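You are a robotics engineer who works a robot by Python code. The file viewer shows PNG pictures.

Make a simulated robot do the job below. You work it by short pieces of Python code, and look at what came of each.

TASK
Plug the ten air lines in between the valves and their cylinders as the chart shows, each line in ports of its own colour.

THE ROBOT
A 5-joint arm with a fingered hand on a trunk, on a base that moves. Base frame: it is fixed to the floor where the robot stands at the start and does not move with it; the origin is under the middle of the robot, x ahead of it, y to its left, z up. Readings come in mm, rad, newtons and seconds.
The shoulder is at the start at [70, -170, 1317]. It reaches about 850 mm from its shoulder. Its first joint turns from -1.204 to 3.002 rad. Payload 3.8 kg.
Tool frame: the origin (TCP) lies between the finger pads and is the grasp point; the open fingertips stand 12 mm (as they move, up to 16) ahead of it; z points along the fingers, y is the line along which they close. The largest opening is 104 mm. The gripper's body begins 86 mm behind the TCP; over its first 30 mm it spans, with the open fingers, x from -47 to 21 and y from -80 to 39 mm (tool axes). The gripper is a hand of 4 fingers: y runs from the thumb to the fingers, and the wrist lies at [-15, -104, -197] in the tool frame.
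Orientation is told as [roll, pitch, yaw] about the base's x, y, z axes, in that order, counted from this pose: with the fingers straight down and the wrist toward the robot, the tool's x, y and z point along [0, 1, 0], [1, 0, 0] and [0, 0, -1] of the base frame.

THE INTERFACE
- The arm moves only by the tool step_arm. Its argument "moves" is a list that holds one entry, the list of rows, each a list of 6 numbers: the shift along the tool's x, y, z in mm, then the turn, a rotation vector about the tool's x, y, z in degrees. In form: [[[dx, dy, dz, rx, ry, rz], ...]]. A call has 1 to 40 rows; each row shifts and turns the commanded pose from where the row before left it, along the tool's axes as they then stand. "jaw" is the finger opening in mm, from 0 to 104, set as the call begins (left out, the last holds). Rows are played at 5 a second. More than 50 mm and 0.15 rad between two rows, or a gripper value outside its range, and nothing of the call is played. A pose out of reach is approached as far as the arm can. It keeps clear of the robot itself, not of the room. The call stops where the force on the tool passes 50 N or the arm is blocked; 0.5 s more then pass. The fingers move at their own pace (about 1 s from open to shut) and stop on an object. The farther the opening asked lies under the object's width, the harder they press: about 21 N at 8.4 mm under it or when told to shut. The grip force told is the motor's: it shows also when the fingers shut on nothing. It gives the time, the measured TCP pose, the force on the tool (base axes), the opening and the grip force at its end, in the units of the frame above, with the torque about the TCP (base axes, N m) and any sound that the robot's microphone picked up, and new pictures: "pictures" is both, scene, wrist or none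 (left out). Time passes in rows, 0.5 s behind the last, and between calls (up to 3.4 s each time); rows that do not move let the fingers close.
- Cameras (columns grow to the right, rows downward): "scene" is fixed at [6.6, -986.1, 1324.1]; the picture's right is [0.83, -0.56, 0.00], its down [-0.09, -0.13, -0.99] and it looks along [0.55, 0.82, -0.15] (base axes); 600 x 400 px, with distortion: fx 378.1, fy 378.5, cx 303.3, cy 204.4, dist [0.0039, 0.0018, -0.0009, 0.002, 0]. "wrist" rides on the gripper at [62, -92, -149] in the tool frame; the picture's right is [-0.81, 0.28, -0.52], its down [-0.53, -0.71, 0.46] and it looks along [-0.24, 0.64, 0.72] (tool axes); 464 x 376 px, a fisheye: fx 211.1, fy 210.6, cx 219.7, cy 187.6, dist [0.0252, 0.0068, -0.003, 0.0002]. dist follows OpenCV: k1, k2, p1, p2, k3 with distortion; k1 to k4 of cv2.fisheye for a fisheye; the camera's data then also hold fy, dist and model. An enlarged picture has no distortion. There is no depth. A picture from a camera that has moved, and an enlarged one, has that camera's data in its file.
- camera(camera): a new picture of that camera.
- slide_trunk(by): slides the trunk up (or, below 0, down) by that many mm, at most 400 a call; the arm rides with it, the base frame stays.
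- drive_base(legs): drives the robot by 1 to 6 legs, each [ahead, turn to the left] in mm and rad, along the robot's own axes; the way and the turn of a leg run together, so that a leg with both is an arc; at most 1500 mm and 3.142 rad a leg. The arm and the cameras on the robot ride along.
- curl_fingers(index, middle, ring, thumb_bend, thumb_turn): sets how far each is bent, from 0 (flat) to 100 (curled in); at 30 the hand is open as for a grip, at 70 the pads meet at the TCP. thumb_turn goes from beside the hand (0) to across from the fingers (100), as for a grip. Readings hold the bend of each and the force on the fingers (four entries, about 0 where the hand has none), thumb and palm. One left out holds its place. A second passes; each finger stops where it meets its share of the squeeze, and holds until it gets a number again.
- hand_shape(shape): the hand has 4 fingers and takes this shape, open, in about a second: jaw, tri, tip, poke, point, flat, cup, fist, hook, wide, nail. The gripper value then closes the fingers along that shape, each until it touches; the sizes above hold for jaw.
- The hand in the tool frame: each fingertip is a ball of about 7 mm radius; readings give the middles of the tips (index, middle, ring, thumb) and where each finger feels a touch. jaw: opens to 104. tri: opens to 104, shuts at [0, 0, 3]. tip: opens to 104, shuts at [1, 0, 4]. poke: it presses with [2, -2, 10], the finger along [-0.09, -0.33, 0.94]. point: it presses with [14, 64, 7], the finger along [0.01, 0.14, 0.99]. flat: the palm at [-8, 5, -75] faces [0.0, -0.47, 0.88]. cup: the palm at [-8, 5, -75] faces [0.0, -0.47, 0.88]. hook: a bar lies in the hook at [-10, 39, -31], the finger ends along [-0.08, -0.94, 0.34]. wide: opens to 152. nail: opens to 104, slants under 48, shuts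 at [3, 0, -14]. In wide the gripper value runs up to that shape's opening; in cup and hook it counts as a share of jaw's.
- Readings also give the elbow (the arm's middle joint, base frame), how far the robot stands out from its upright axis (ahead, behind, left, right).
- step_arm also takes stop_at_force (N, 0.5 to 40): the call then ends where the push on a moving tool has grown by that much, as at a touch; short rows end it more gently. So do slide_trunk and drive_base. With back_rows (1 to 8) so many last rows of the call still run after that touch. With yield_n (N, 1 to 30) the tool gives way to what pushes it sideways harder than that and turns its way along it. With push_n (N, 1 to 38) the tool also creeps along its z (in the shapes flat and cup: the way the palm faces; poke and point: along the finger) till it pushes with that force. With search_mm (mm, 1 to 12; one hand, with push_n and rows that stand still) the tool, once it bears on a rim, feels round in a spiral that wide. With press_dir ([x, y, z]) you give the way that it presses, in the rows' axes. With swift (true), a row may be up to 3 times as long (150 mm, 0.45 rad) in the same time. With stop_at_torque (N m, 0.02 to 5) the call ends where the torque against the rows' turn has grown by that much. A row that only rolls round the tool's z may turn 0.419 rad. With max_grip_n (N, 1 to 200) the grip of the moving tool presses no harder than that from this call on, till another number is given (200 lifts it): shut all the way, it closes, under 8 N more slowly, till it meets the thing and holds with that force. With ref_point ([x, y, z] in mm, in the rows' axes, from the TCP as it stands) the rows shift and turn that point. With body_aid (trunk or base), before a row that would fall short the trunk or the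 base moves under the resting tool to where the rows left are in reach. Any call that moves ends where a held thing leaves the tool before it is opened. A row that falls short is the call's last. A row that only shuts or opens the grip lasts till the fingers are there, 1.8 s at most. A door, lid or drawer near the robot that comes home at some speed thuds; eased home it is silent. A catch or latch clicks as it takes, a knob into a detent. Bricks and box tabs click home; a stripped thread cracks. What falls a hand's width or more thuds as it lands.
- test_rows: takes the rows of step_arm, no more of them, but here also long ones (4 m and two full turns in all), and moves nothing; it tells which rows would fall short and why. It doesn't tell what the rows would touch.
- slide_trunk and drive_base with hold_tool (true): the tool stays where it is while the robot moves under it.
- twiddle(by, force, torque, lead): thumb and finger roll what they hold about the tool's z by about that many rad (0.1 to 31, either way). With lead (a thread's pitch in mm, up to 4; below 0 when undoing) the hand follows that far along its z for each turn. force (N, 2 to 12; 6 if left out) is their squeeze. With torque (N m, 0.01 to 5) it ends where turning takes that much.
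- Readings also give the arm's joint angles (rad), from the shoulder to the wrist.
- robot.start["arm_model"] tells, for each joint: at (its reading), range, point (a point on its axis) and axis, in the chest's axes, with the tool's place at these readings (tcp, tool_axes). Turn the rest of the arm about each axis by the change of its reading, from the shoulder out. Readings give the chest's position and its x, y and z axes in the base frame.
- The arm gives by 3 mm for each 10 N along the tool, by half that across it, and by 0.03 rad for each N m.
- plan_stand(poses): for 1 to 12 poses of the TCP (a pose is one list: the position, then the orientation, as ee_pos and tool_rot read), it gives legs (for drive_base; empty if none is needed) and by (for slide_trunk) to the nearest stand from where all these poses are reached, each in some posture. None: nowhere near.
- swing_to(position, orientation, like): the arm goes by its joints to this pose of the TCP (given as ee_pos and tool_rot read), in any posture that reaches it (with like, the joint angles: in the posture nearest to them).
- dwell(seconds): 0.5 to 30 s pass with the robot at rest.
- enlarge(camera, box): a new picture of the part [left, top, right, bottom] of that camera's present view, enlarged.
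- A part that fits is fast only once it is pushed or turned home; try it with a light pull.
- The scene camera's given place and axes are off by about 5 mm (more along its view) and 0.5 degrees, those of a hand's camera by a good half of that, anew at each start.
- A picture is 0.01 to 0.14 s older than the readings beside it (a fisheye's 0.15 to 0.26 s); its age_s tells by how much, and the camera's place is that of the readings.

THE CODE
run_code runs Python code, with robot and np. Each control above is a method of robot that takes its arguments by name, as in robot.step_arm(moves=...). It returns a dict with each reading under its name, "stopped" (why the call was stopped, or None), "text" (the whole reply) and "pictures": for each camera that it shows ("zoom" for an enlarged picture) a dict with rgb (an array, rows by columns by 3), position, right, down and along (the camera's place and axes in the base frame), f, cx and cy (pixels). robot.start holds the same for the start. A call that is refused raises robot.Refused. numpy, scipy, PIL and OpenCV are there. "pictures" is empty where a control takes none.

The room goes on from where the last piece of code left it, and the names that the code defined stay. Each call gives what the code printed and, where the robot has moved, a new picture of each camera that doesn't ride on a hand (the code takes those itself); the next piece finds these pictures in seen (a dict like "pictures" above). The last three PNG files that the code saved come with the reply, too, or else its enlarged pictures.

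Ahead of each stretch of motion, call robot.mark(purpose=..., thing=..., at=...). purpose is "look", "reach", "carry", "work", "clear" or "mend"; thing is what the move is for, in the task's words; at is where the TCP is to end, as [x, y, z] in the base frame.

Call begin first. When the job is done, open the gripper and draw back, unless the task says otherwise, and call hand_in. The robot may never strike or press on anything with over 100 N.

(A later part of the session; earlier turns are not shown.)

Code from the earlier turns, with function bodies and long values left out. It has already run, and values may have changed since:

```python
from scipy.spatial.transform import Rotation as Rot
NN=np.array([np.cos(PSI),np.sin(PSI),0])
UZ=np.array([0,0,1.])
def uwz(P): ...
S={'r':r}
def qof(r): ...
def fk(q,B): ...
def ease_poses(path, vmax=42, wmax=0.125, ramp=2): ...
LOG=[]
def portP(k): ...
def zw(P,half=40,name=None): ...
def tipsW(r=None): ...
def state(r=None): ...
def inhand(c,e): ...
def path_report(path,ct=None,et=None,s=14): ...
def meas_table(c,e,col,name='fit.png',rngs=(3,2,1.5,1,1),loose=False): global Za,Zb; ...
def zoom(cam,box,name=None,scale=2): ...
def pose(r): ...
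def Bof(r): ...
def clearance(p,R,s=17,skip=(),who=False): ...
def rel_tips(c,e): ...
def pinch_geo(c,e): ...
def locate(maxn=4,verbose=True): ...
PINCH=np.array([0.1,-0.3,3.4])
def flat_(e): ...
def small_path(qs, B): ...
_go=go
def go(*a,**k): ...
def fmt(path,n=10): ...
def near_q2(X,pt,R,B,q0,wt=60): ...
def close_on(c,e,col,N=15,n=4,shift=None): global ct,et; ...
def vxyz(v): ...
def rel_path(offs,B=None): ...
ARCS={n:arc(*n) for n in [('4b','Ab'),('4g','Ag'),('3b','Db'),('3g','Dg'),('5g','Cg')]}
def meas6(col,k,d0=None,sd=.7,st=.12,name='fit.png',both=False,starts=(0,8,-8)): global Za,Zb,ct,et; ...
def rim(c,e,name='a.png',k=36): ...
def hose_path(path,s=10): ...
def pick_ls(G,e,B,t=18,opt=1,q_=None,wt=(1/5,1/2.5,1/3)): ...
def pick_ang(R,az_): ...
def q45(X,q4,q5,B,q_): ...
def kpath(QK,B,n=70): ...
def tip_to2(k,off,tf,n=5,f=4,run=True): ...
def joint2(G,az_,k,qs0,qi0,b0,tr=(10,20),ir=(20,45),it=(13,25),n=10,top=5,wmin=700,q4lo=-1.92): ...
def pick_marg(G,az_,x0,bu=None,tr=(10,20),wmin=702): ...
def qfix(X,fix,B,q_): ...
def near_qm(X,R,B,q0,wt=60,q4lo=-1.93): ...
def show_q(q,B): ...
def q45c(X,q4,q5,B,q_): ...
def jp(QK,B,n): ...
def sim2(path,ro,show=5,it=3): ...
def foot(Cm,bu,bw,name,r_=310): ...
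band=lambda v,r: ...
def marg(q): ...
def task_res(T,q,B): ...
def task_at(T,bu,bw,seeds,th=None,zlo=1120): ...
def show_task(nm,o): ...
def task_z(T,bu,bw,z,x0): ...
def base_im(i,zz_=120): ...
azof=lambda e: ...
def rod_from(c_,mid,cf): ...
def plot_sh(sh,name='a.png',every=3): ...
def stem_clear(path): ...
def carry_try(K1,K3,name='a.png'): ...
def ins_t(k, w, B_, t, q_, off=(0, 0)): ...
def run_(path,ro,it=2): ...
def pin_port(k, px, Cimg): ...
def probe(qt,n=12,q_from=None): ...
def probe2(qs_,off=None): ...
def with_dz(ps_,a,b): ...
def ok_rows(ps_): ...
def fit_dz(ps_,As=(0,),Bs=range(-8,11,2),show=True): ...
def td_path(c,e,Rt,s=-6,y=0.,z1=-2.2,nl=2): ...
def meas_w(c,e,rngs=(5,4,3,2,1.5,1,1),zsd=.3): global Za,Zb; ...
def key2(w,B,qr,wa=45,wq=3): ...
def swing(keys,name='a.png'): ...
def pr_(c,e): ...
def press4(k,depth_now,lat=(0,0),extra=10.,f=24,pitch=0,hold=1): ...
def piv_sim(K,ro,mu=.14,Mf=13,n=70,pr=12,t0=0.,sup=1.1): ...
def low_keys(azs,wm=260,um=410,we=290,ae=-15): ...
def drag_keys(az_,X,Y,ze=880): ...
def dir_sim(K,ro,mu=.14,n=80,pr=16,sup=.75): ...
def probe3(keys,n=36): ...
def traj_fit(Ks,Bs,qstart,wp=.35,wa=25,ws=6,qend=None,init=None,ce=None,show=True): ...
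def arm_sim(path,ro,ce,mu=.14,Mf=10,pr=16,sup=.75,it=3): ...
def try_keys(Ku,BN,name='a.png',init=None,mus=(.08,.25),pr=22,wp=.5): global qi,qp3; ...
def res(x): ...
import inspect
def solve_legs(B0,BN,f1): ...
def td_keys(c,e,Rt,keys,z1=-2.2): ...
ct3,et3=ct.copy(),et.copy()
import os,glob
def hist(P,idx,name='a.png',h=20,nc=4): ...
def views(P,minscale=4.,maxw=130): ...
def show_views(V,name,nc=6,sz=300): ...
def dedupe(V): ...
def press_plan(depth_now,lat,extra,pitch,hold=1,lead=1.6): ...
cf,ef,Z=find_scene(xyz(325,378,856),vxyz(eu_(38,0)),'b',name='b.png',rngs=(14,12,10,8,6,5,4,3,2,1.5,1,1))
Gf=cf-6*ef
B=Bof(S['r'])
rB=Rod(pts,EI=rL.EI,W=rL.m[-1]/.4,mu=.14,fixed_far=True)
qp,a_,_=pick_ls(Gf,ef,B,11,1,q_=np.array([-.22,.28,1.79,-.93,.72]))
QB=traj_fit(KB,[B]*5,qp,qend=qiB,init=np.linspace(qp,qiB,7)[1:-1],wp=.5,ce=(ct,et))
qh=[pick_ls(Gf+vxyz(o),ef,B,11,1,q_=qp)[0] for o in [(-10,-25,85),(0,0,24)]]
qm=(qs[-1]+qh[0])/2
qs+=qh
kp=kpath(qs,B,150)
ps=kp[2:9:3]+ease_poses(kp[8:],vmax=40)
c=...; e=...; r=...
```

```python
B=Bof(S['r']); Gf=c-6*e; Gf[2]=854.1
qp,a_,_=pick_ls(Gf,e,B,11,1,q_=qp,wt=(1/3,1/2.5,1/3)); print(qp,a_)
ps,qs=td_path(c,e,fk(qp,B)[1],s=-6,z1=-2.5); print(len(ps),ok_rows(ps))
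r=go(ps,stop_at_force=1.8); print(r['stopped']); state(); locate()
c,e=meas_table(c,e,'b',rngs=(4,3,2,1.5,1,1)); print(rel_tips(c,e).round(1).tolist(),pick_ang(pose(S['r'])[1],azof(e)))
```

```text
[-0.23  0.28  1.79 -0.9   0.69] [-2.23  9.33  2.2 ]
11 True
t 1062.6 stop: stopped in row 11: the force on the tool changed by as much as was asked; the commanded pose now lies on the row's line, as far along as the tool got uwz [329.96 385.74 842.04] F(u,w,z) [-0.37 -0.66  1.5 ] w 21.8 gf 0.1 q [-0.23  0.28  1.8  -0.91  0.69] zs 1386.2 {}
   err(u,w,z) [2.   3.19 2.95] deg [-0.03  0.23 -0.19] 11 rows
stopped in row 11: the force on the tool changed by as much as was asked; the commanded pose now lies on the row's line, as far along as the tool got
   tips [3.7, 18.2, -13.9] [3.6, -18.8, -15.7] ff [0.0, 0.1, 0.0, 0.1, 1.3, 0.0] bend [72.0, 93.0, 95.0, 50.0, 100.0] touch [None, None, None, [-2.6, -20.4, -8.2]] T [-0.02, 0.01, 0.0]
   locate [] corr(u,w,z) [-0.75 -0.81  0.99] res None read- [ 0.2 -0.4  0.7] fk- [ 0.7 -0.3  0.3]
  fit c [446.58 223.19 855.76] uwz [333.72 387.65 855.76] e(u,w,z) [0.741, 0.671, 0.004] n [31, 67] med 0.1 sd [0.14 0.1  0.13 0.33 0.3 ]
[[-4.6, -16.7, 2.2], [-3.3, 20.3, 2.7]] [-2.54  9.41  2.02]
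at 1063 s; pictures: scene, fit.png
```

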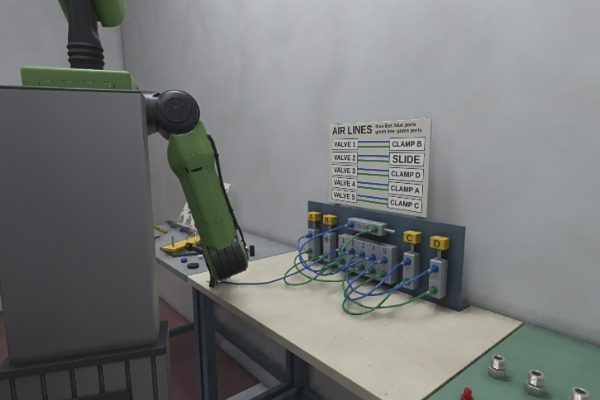

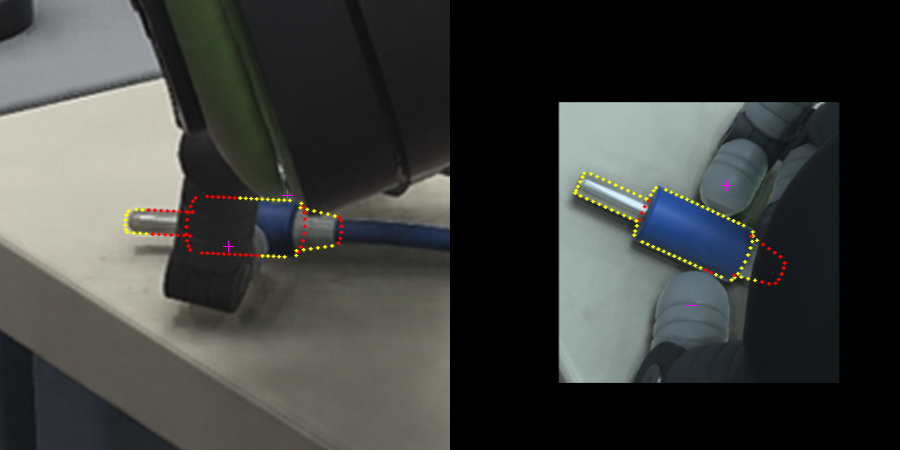

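```python
a=np.cross(UZ,flat_(e))
c,e=close_on(c,e,'b',N=16,shift=-1.5*e-1.6*a-.3*UZ); print(S['r']['stopped'])
```

```text
t 1064.5 stop: None uwz [329.81 381.62 842.16] F(u,w,z) [-0.14 -0.39  0.3 ] w 9.0 gf 7.1 q [-0.22  0.29  1.79 -0.91  0.69] zs 1386.2 {}
   err(u,w,z) [ 0.64 -1.09 -0.56] deg [ 0.22 -0.18 -0.02] 4 rows
   tips [3.3, 10.6, -14.4] [3.6, -12.8, -16.5] ff [7.5, 0.1, 0.0, 0.0, 7.5, 0.1] bend [74.0, 100.0, 100.0, 50.0, 100.0] touch [[2.1, 6.5, -15.0], None, None, [3.3, -7.5, -14.7]] T [0.02, 0.0, -0.01]
   locate [] corr(u,w,z) [-0.95 -0.28  0.87] res None read- [-0.2 -0.9  0.5] fk- [ 0.6 -0.1  0.4]
  fit c [448.42 222.94 855.54] uwz [333.26 385.85 855.54] e(u,w,z) [0.748, 0.664, -0.002] n [33, 48] med 0.06 sd [0.17 0.16 0.14 0.41 0.26]
   s,y,d [-5.3  1.1  3.3] et [ 0.99 -0.04  0.16] [[-5.7, -10.5, 2.6], [-4.9, 13.0, 3.8]]
None
at 1065 s; pictures: scene, fit.png
```

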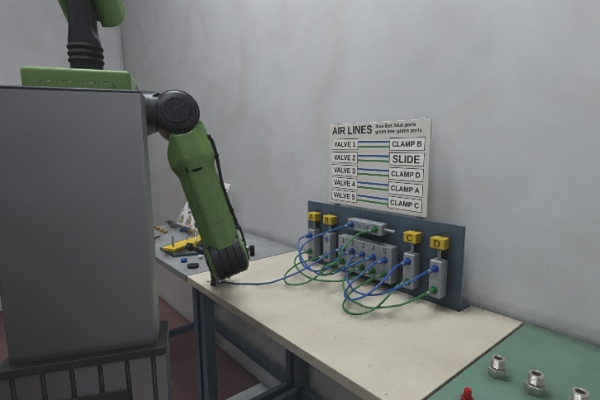

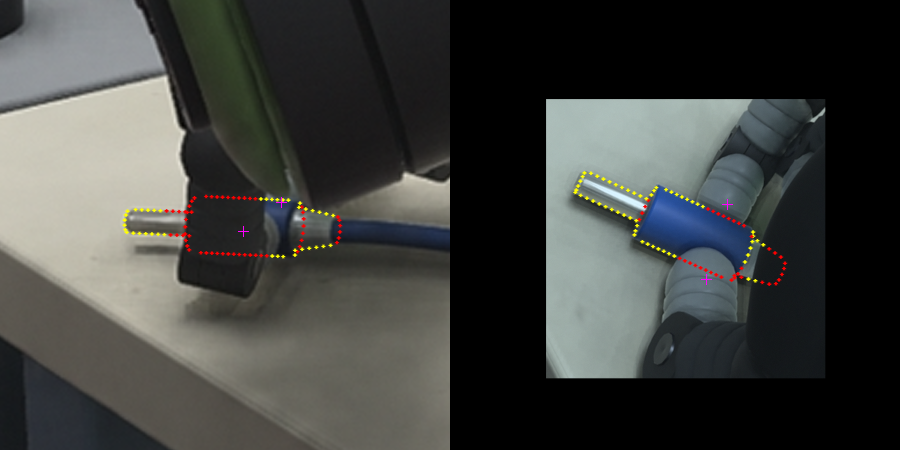

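```python
r=go([pose(S['r'])]*2,jaw=0,max_grip_n=16); state(); locate()
c,e=meas_table(c,e,'b',rngs=(3,2,1.5,1,1)); ct,et=inhand(c,e); print(np.round(pinch_geo(c,e),1),et,ct, ct3)
```

```text
t 1065.0 stop: None uwz [329.79 381.64 842.15] F(u,w,z) [ 0.31 -0.84  1.4 ] w 9.0 gf 7.1 q [-0.22  0.29  1.79 -0.91  0.69] zs 1386.2 {}
   err(u,w,z) [ 0.93  0.3  -0.89] deg [-0.01  0.01 -0.  ] 2 rows
   tips [3.3, 10.6, -14.4] [3.6, -12.8, -16.5] ff [7.4, 0.1, 0.1, 0.1, 7.5, 0.1] bend [74.0, 100.0, 100.0, 50.0, 100.0] touch [[3.2, 5.5, -13.4], None, None, [2.7, -8.1, -15.1]] T [-0.03, -0.02, 0.0]
   locate [] corr(u,w,z) [-0.92 -0.25  0.88] res None read- [-0.2 -0.9  0.5] fk- [ 0.6 -0.   0.4]
  fit c [448.43 222.92 855.58] uwz [333.24 385.84 855.58] e(u,w,z) [0.75, 0.661, -0.004] n [34, 48] med 0.08 sd [0.18 0.18 0.14 0.42 0.26]
[-5.3  1.1  3.2] [ 0.99 -0.03  0.16] [  8.16  -0.14 -11.4 ] [  8.32  -1.28 -11.93]
at 1065 s; pictures: scene, fit.png
```

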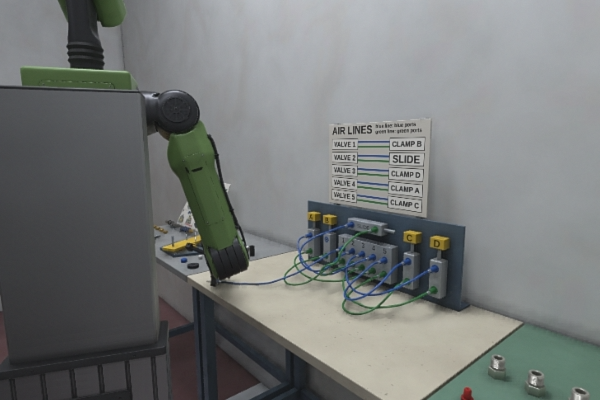

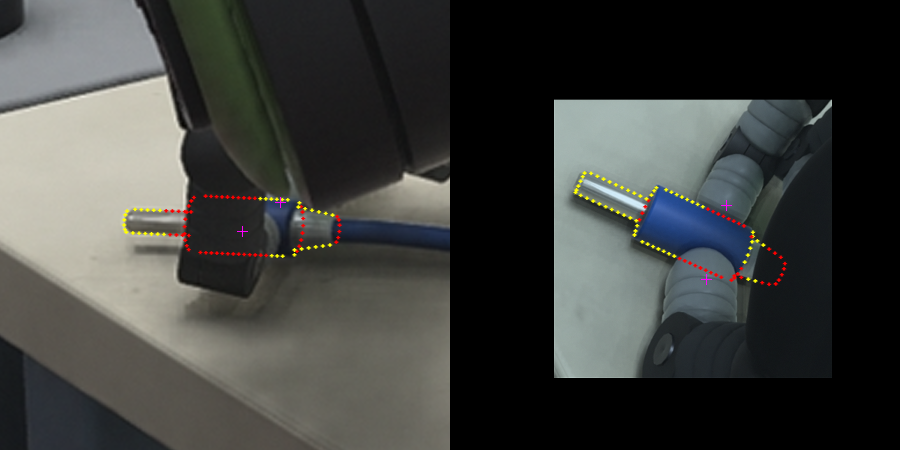

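```python
B=Bof(S['r']); Gf=c-6*e; Gf[2]=854.1; print(pick_ang(pose(S['r'])[1],azof(e)))
for t_ in (9,11,13,15):
    for wt in ((1/5,1/2.5,1/3),(1/8,1/2,1/1)):
        q_,a_,_=pick_ls(Gf,e,B,t_,1,q_=qp,wt=wt); print(t_,q_,a_)
for i in (270,271,272,287,288,289,323,335,351,367,380): x=LOG[i]; print(i,x['gripper_width'],x['grasp_force'],x['fingertips'][0],x['fingertips'][3],x['touch'],np.round(np.degrees(np.arcsin(pose(x)[1][2,1])),1),np.round(uwz(pose(x)[0]+pose(x)[1]@np.array(x['fingertips'])[[0,3]].mean(0))[2],1))
x=S['r']; print(np.round(uwz(pose(x)[0]+pose(x)[1]@np.array(x['fingertips'])[[0,3]].mean(0))[2],1))
```

```text
[-1.89  9.3   2.33]
9 [-0.21  0.28  1.78 -0.95  0.68] [-2.22  8.37  0.82]
9 [-0.2   0.28  1.78 -0.96  0.7 ] [-3.45  8.75  0.06]
11 [-0.22  0.28  1.78 -0.92  0.72] [-3.55 10.05  1.32]
11 [-0.21  0.28  1.78 -0.95  0.76] [-5.49 10.63  0.09]
13 [-0.23  0.29  1.78 -0.89  0.76] [-4.84 11.79  1.81]
13 [-0.22  0.28  1.78 -0.93  0.81] [-7.41 12.54  0.13]
15 [-0.24  0.29  1.78 -0.86  0.8 ] [-6.08 13.58  2.28]
15 [-0.22  0.29  1.78 -0.91  0.85] [-9.22 14.47  0.16]
270 10.1 7.1 [2.9, 10.7, -13.9] [3.3, -13.1, -15.2] [[3.6, 6.3, -14.2], None, None, [3.4, -8.1, -14.8]] -1.5 856.9
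271 17.2 0.1 [3.1, 14.8, -13.7] [3.2, -16.6, -15.8] [[-2.5, 17.8, -7.8], None, None, None] -1.4 856.7
272 9.9 6.9 [2.4, 11.2, -14.1] [3.5, -12.9, -15.5] [[3.1, 6.8, -13.5], None, None, [2.7, -7.9, -14.7]] -1.5 857.1
287 11.3 7.4 [2.5, 12.0, -14.1] [2.8, -13.6, -16.3] [[3.2, 8.3, -12.5], None, None, [2.8, -7.1, -14.4]] -2.1 858.9
288 15.3 0.0 [2.9, 13.8, -13.9] [3.5, -14.7, -15.6] [[5.5, 16.3, -6.0], None, None, None] -2.0 856.6
289 10.7 7.8 [2.7, 11.9, -13.6] [3.2, -13.4, -15.5] [[2.4, 8.1, -10.2], None, None, [3.5, -6.9, -14.0]] -2.0 858.4
323 9.3 7.0 [2.2, 11.5, -14.4] [3.2, -12.7, -15.9] [[3.0, 6.9, -12.4], None, None, [3.2, -7.3, -14.7]] -2.4 858.0
335 10.9 16.0 [4.2, 11.1, -15.7] [2.1, -12.4, -16.1] [[3.7, 6.8, -15.4], None, None, [3.7, -8.5, -15.2]] 0.3 859.4
351 9.7 7.5 [3.0, 10.6, -13.8] [3.3, -12.5, -15.6] [[2.6, 6.5, -14.4], None, None, [3.7, -8.4, -15.6]] -1.0 857.9
367 8.7 12.0 [3.9, 10.7, -12.7] [3.0, -12.4, -16.2] [[3.2, 6.4, -13.7], None, None, [3.2, -8.5, -13.9]] 1.5 856.1
380 7.8 15.3 [3.4, 10.7, -14.1] [2.3, -13.4, -15.3] [[2.6, 6.4, -12.7], None, None, [3.0, -8.6, -14.1]] 1.8 857.3
858.8
at 1065 s; pictures: none, as the robot has not moved
```

```python
q_,a_,_=pick_ls(Gf,e,B,9.5,1,q_=qp,wt=(1/8,1/2,1/1)); Rt=fk(q_,B)[1]; print(a_)
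R=pose(S['r'])[1]; m=np.array(S['r']['fingertips'])[[0,3]].mean(0); X0=tipsW().mean(0); q=qof(S['r']); qs=[]; rv=Rot.from_matrix(Rt@R.T).as_rotvec()
for f_,dz in ((.3,-.5),(.7,-.5),(1,-.3),(1,.5),(1,1.2),(1,1.9),(1,2.6),(1,3.3)): q=near_q2(X0-UZ*dz-(a*.8+e*.5)*f_,m,Rot.from_rotvec(rv*f_).as_matrix()@R,B,q); qs.append(q)
ps=small_path(qs,B); print(ok_rows(ps))
robot.mark(purpose='mend',thing='grip on the far plug of the blue air line',at=ps[-2][0].tolist())
r=go(ps[:3],jaw=16); state()
r=go(ps[3:],stop_at_force=1.8); print(r['stopped']); state(); locate()
c,e=meas_table(c,e,'b',rngs=(3,2,1.5,1,1)); print(rel_tips(c,e).round(1).tolist(),pick_ang(pose(S['r'])[1],azof(e)))
```

```text
[-3.97  9.22  0.07]
True
t 1066.1 stop: None uwz [329.22 380.14 841.  ] F(u,w,z) [-0.28  0.23 -0.1 ] w 15.8 gf 0.0 q [-0.21  0.29  1.79 -0.96  0.72] zs 1386.2 {}
   err(u,w,z) [ 0.66 -0.77 -2.28] deg [ 0.16 -0.22  0.37] 3 rows
   tips [2.8, 14.4, -13.4] [2.5, -16.1, -16.1] ff [0.1, 0.0, 0.1, 0.0, 0.1, 0.1] bend [73.0, 100.0, 100.0, 50.0, 100.0] touch None T [0.01, 0.04, 0.03]
t 1067.9 stop: stopped in row 5: the force on the tool changed by as much as was asked; the commanded pose now lies on the row's line, as far along as the tool got uwz [329.06 380.28 840.82] F(u,w,z) [-0.43  0.65  0.4 ] w 16.7 gf 0.1 q [-0.2   0.28  1.79 -0.97  0.72] zs 1386.2 {}
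   err(u,w,z) [ 0.5  -0.64  1.14] deg [-0.11  0.01 -0.32] 5 rows
stopped in row 5: the force on the tool changed by as much as was asked; the commanded pose now lies on the row's line, as far along as the tool got
   tips [2.6, 15.4, -14.2] [2.2, -16.0, -15.7] ff [0.8, 0.0, 0.1, 0.1, 0.1, 0.0] bend [73.0, 94.0, 95.0, 50.0, 100.0] touch [[2.3, 14.8, -6.7], None, None, None] T [0.01, 0.01, 0.01]
   locate [] corr(u,w,z) [-1.45 -0.22  1.48] res None read- [ 0.3 -0.8  1.2] fk- [ 0.1 -0.6  0.3]
  fit c [449.23 223.28 855.7 ] uwz [333.51 385.01 855.7 ] e(u,w,z) [0.755, 0.656, 0.004] n [31, 63] med 0.08 sd [0.13 0.1  0.12 0.3  0.25]
[[-8.4, -15.2, 1.1], [-6.9, 16.1, 2.5]] [-3.86  9.05  0.02]
at 1068 s; pictures: scene, fit.png
```

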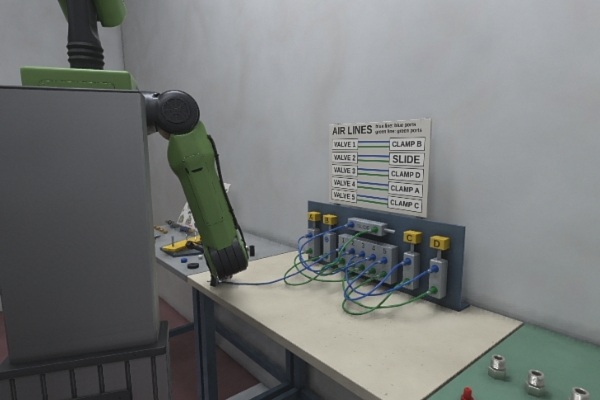

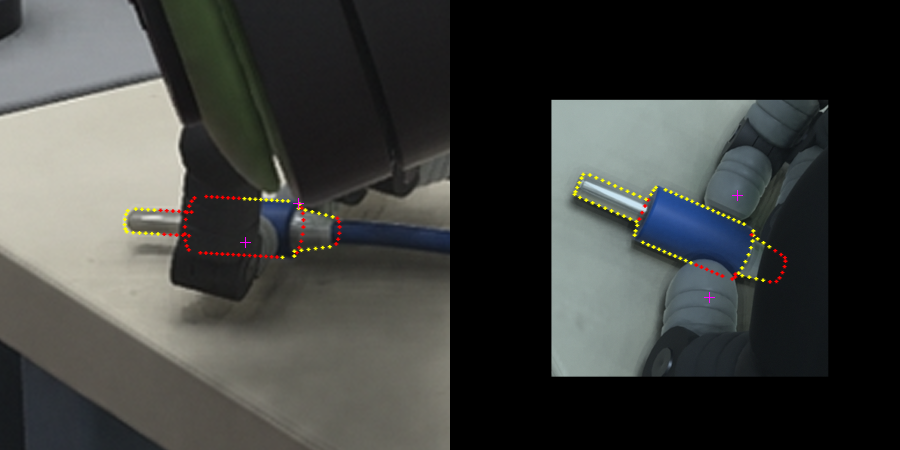

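```python
c,e=close_on(c,e,'b',N=16,shift=1.3*e-.9*UZ); print(S['r']['stopped'])
```

```text
t 1069.1 stop: None uwz [329.92 382.09 840.43] F(u,w,z) [0.46 1.46 1.2 ] w 10.1 gf 6.7 q [-0.2   0.28  1.79 -0.97  0.72] zs 1386.3 {}
   err(u,w,z) [ 1.33  1.13 -0.98] deg [0.02 0.05 0.2 ] 4 rows
   tips [3.6, 11.8, -13.8] [3.6, -13.5, -16.4] ff [8.3, 0.0, 0.0, 0.0, 7.6, 0.0] bend [74.0, 97.0, 99.0, 50.0, 100.0] touch [[3.0, 7.8, -13.5], None, None, [1.5, -6.5, -13.5]] T [0.02, -0.01, -0.02]
   locate [] corr(u,w,z) [-1.29 -0.67  1.41] res None read- [ 0.5 -0.3  1. ] fk- [ 0.3 -0.9  0.5]
  fit c [448.96 224.55 855.81] uwz [334.8  385.13 855.81] e(u,w,z) [0.76, 0.649, 0.012] n [32, 54] med 0.09 sd [0.16 0.15 0.13 0.36 0.27]
   s,y,d [-5.9  2.   1.6] et [ 0.99 -0.05  0.15] [[-6.4, -10.7, 0.3], [-5.4, 14.6, 2.9]]
None
at 1069 s; pictures: scene, fit.png
```

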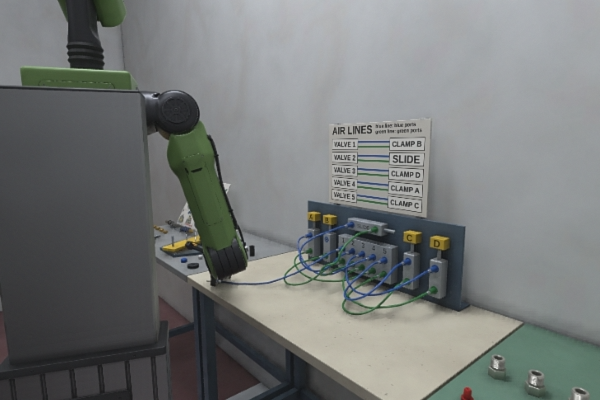

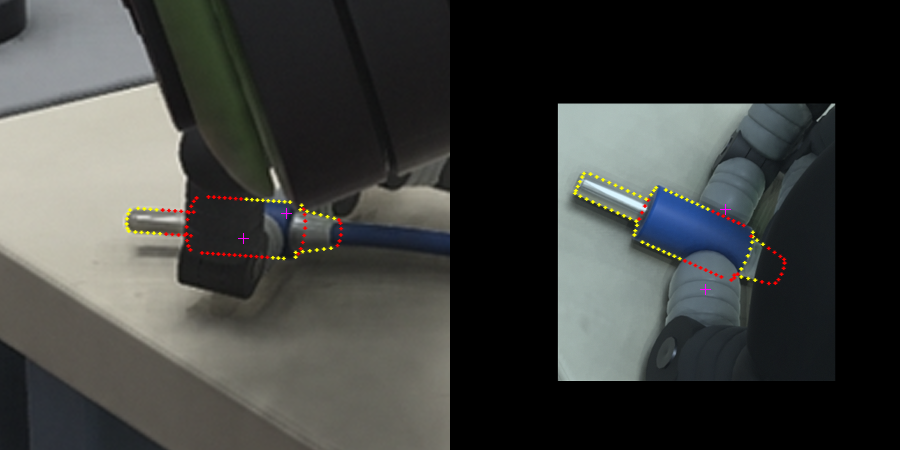

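```python
for i in (272,273,274,275,276,289,290,291,292,293,294,295,314,315,323,324,325,335,336,351,352,353,354,367,368,369): x=LOG[i]; print(i,x['gripper_width'],x['grasp_force'],x['finger forces'],x['fingertips'][0],x['fingertips'][3],x['touch'][0] if x['touch'] else None,x['touch'][3] if x['touch'] else None)
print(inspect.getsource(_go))
```

```text
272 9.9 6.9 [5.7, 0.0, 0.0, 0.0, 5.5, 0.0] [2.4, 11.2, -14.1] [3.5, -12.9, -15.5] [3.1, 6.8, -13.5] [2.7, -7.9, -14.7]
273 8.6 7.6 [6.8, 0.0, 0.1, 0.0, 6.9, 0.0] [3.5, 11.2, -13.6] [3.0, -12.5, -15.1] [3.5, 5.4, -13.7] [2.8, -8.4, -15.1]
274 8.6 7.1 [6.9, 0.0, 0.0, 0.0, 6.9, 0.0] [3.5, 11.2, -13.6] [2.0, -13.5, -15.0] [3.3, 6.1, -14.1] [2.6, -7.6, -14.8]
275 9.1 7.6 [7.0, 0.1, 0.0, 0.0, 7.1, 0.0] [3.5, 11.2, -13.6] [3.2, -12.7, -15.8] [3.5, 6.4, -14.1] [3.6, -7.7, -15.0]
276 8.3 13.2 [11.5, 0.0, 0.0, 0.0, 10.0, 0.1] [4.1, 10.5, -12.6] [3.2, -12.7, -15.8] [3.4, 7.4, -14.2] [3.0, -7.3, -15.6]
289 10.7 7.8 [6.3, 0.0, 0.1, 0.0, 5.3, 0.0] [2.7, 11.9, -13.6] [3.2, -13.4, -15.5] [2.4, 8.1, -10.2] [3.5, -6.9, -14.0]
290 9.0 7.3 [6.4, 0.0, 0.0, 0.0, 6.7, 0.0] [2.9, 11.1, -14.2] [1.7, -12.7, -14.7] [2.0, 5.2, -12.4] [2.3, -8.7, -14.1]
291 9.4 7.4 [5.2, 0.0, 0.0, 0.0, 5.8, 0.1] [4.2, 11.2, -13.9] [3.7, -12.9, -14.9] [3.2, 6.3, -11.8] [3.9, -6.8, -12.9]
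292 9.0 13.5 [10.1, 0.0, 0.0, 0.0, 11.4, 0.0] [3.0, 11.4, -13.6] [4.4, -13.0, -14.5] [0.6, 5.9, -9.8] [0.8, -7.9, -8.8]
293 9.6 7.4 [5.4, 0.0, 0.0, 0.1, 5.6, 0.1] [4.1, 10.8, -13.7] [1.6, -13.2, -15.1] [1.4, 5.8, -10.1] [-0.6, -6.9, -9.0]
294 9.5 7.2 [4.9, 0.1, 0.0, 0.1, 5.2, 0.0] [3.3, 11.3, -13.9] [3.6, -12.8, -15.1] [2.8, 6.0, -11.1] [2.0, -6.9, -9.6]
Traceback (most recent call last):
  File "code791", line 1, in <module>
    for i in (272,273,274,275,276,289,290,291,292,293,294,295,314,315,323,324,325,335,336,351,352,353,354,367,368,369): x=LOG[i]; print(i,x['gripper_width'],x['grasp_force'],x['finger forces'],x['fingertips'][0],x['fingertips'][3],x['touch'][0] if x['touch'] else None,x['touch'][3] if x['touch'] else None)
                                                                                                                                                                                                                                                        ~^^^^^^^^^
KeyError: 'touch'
at 1069 s; pictures: none, as the robot has not moved
```

```python
B=Bof(S['r']); q0=qof(S['r']); del ARCS[('1b','x')]
qiB=ins_t('Bb',15,B,15,np.array([.55,.72,.86,-1.75,2.36]))
KB=[(339,376,890,35,4),(355,325,950,15,8),(345,230,1000,-20,9),(290,135,1016,-55,8),(220,74,1001,-82,6)]
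QB=traj_fit(KB,[B]*5,q0,qend=qiB,init=QB,wp=.5,ce=(ct,et))
kp=kpath([q0]+list(QB)+[qiB],B,120); ps=ease_poses(kp,vmax=28,wmax=.1); print(len(ps),ok_rows(ps)); fmt(ps); path_report(ps[1:],ct,et,9); hose_path(ps,9); stem_clear(ps)
if ok_rows(ps) and len(ps)<=40:
    robot.mark(purpose='carry',thing='blue air line from valve 1 to Clamp B',at=ps[-1][0].tolist())
    r=go(ps); print(r['stopped']); state(); locate()
    c1,e1=meas6('b','Bb',d0=1.6,starts=(0,-8)); rim(c1,e1)
```

```text
[339. 376. 890.] az,el [33.  3.] roll -1 fingers [ 0.2  0.1 -1. ] [-0.18  0.31  1.89 -1.11  0.87]
    [355. 325. 950.] az,el [14.  7.] roll -4 fingers [ 0.3  0.1 -1. ] [-0.05  0.4   1.94 -1.38  1.2 ]
    [ 345.  230. 1000.] az,el [-19.   9.] roll -7 fingers [ 0.3  0.  -0.9] [ 0.18  0.52  1.8  -1.7   1.65]
    [ 290.  135. 1016.] az,el [-55.   8.] roll -8 fingers [ 0.3 -0.2 -1. ] [ 0.37  0.62  1.48 -1.88  2.04]
    [ 220.   74. 1001.] az,el [-80.   7.] roll -5 fingers [ 0.1 -0.2 -1. ] [ 0.51  0.69  1.09 -1.88  2.29]
26 True
    [[330, 381, 865], [333, 368, 898], [344, 339, 934], [349, 309, 962], [347, 278, 978], [342, 247, 993], [334, 217, 1006], [318, 188, 1011], [299, 160, 1014], [280, 128, 1016], [254, 100, 1011], [217, 80, 999], [186, 56, 977], [180, 52, 972]]
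[[364, 398, 884], [380, 350, 938], [386, 294, 976], [378, 237, 998], [357, 182, 1015], [322, 131, 1019], [282, 79, 1020], [222, 43, 1003], [180, 15, 976]]
min clr wall 44 table 27 plugs 45 tip w min 15 z min 884
   hand-hose {}
   plug-hose {}
t 1074.7 stop: None uwz [181.75  53.29 953.77] F(u,w,z) [-0.33  0.64 -0.6 ] w 9.9 gf 8.0 q [ 0.58  0.71  0.8  -1.73  2.33] zs 1386.2 {}
   err(u,w,z) [ 1.32  2.25 -4.27] deg [0.12 0.52 0.17] 26 rows
None
   tips [3.6, 11.8, -13.8] [3.9, -12.6, -14.9] ff [5.4, 0.1, 0.0, 0.0, 5.4, 0.0] bend [74.0, 100.0, 100.0, 50.0, 100.0] touch [[3.7, 7.5, -13.9], None, None, [4.5, -6.8, -15.1]] T [0.02, -0.04, 0.0]
   locate ['Bb'] corr(u,w,z) [-1.52 -0.35  0.75] res 0.01 read- [2.6 1.1 0.1] fk- [2.  0.1 0.1]
   et [ 0.96 -0.02 -0.28] e [-0.03 -0.86  0.51] off-axis 30.7 s,y,d [-6.9  0.3  0.4] TIP [-1.6  20.45 17.65]
   et [ 0.96 -0.02 -0.28] e [-0.02 -0.86  0.52] off-axis 31.0 s,y,d [-6.9  0.3  0.4] TIP [-1.42 20.51 17.89]
   model angle to camera 27.1 -> sagitta 114.9 px (4.40 px/deg)
at 1079 s; pictures: scene, fit.png, a.png
```

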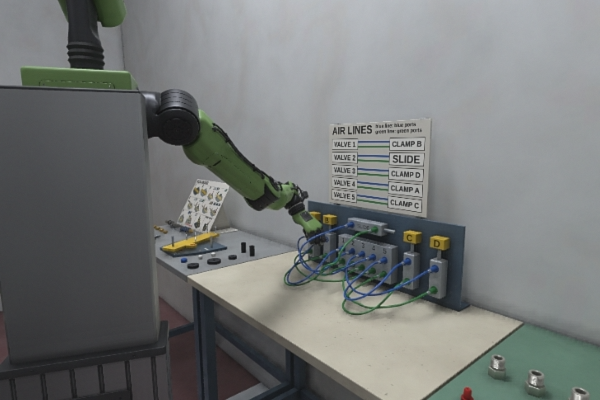

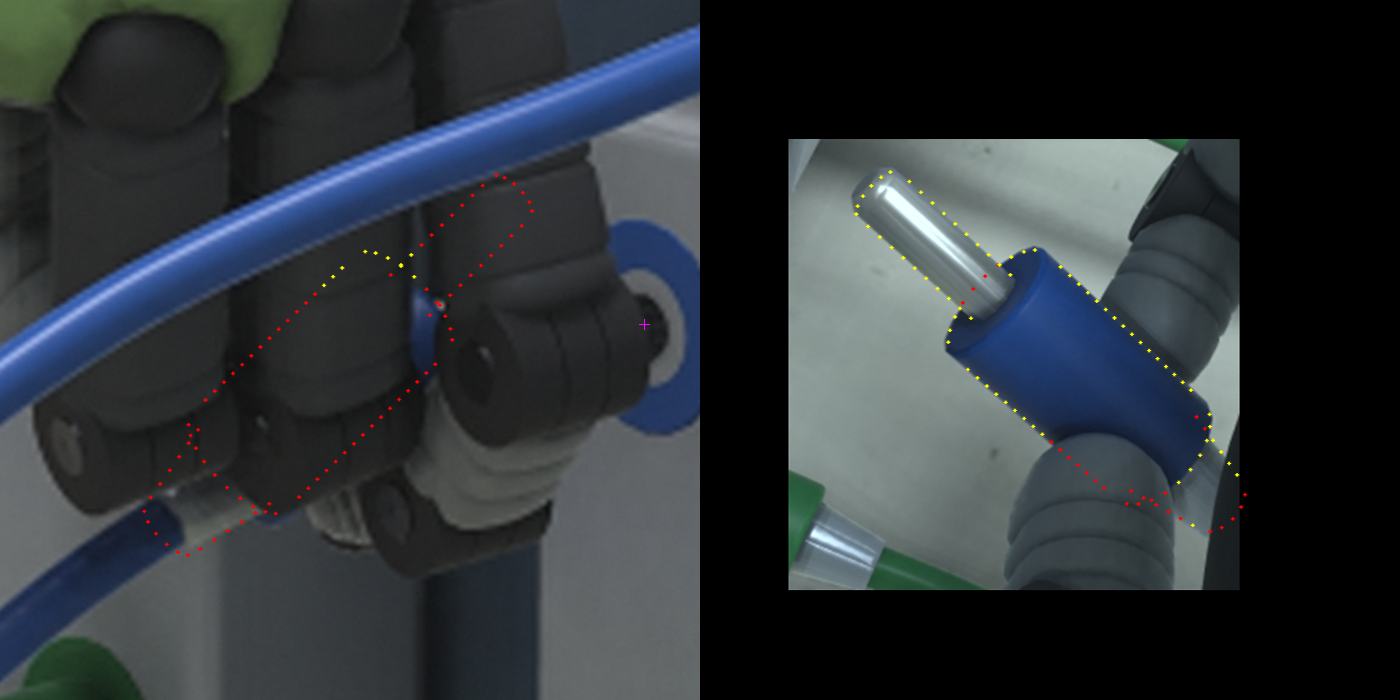

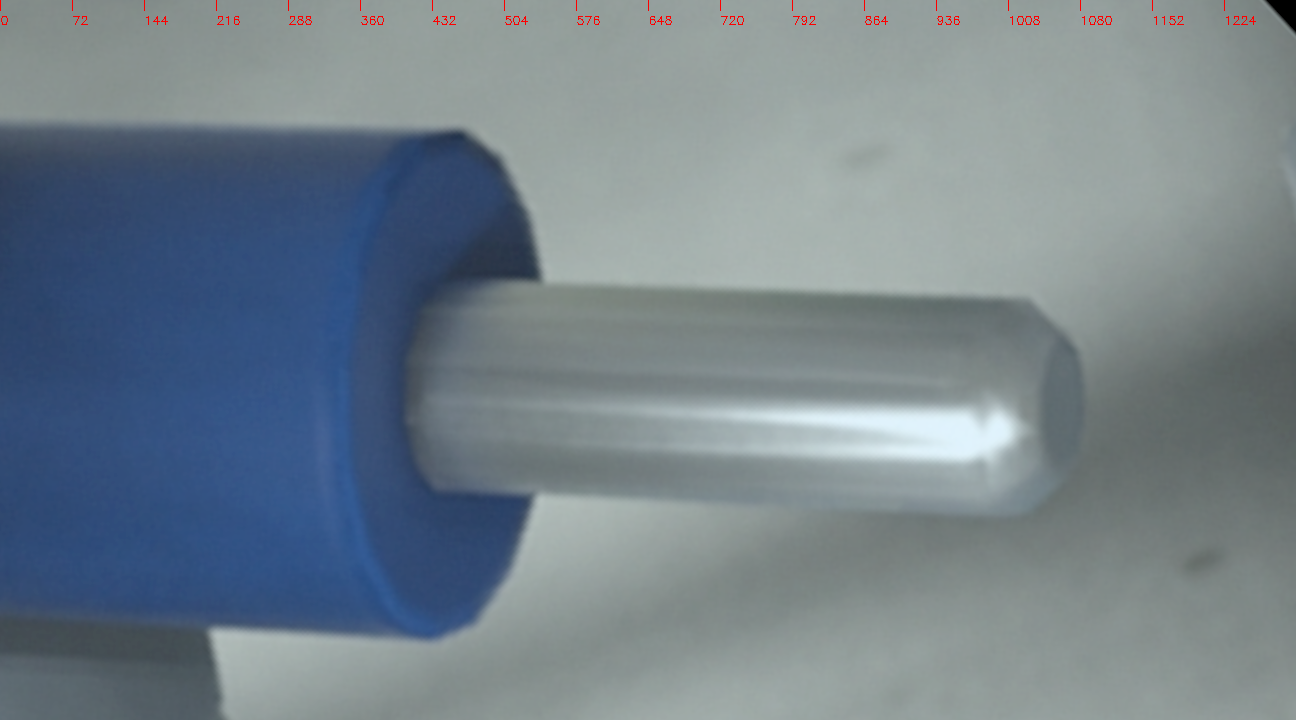

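```python
js=sorted(glob.glob('pics/*_zoom.json'),key=lambda s:int(os.path.basename(s).split('_')[0]))
V=[]
for k in ['Cb','Ab','4b','5b']:
    v_=[x for x in dedupe(views(portP(k),minscale=5)) if x[4]<25]
    print(k,[x[0] for x in v_]); V.append(v_)
show_views([x for x in V[0] if 1350<x[0]<1500][:12]+[x for x in V[1] if 1280<x[0]<1400][:6]+[x for x in V[2] if 1240<x[0]<1300][:6]+[x for x in V[3] if 1560<x[0]<1620][:6],'b.png')
locate(); c1,e1=meas6('b','Bb',d0=1.4,starts=(0,)); rim(c1,e1)
```

```text
Cb [228, 237, 244, 1274, 1385, 1394, 1406, 1413, 1424, 1429, 1437, 1445]
Ab [810, 821, 830, 1331, 1340]
4b [512, 555, 574, 583, 592, 601, 611, 620, 933, 973, 1095, 1257, 1271, 1275, 1594, 2044, 2059, 2069, 2961, 2980, 2990, 2998, 3002, 3128]
5b [176, 183, 227, 512, 555, 563, 584, 593, 603, 614, 622, 1095, 1258, 1384, 1392, 1404, 1411, 1428, 1592, 1602, 1609, 1661, 2368, 2374, 2378, 2382]
   locate ['Bb'] corr(u,w,z) [-1.46 -0.29  0.72] res 0.01 read- [2.7 1.  0.2] fk- [2.1 0.1 0.2]
   et [ 0.89 -0.05 -0.45] e [-0.   -0.75  0.66] off-axis 41.4 s,y,d [-8.1 -1.1 -1. ] TIP [ 0.67 24.69 25.3 ]
   model angle to camera 37.0 -> sagitta 151.7 px (4.40 px/deg)
at 1082 s; pictures: b.png, fit.png, a.png
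```

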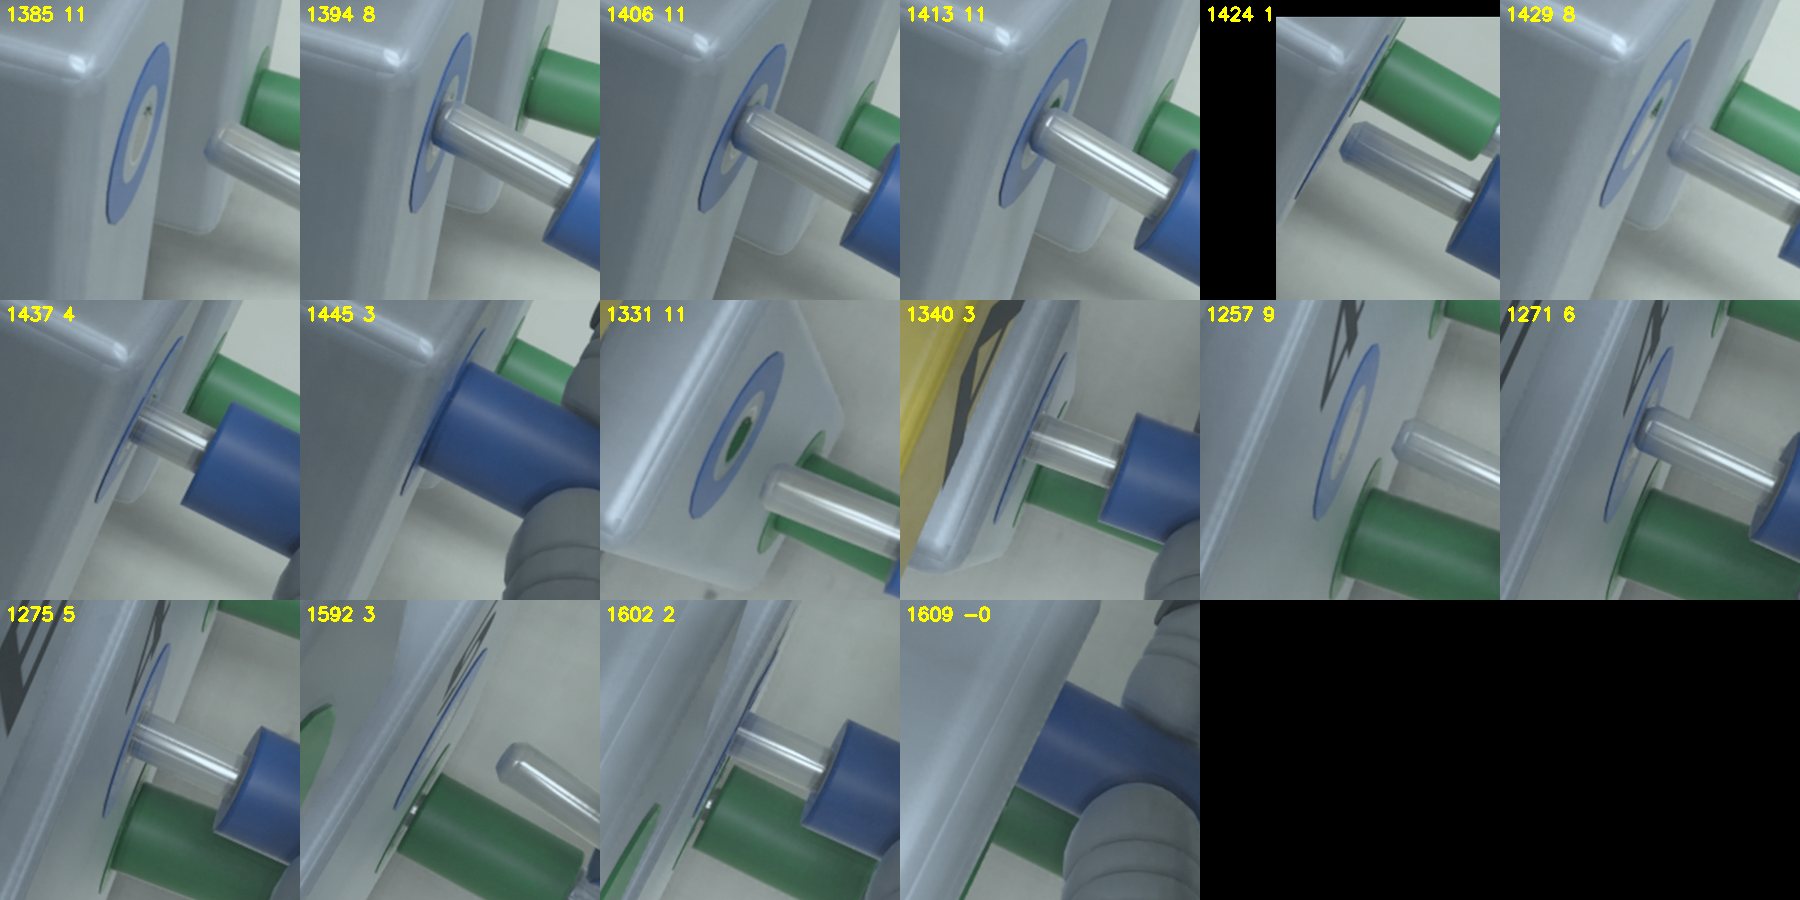

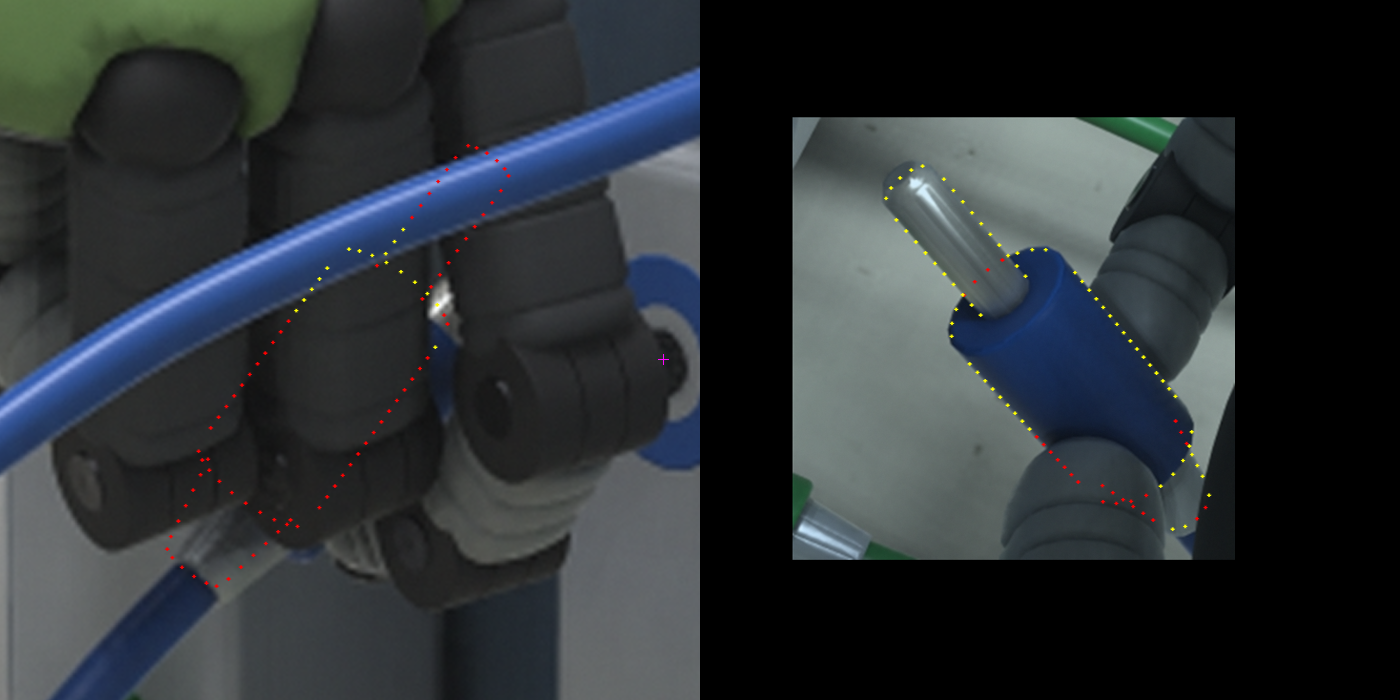

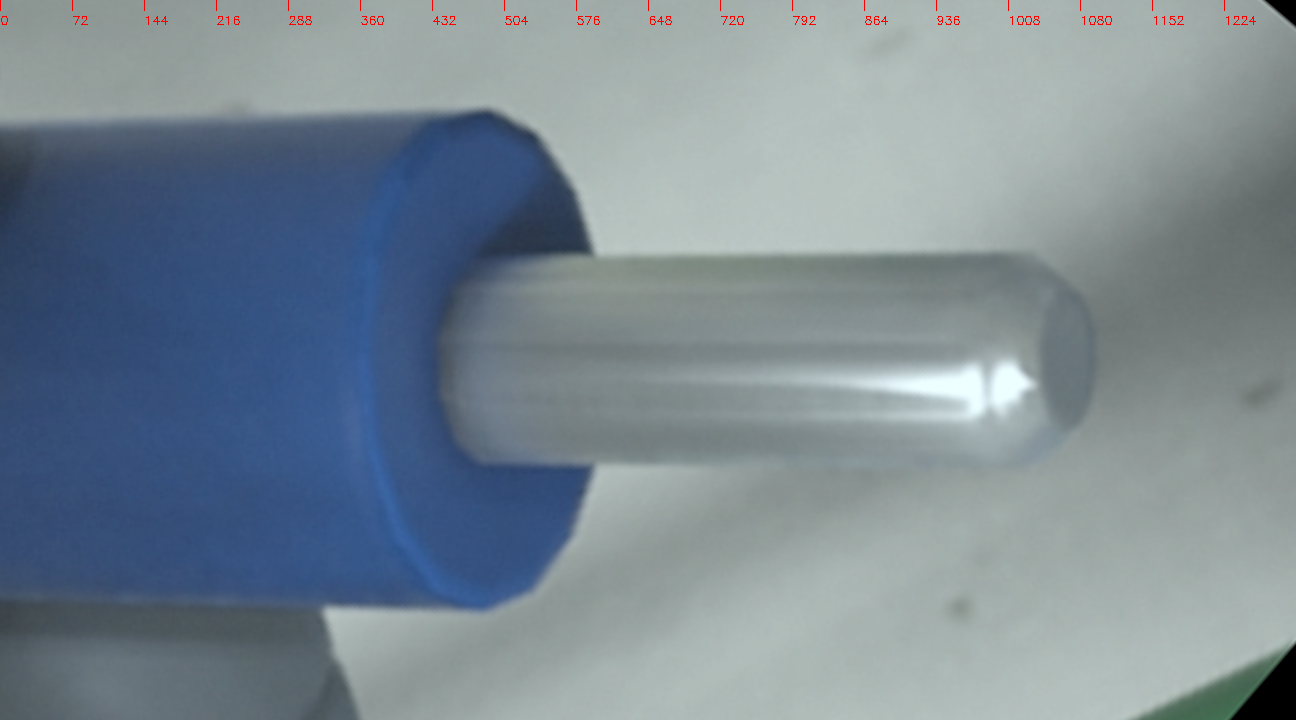

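```python
Z=zoom('scene',[265,225,385,305],'b.png')
c1,e1=meas6('b','Bb',d0=1.0,sd=1.,starts=(0,),both=False); rim(c1,e1)
```

```text
et [ 0.89 -0.06 -0.45] e [ 0.   -0.75  0.66] off-axis 41.6 s,y,d [-8.1 -1.1 -1.1] TIP [ 0.82 24.75 25.46]
   model angle to camera 37.3 -> sagitta 152.8 px (4.40 px/deg)
at 1082 s; pictures: b.png, fit.png, a.png
```

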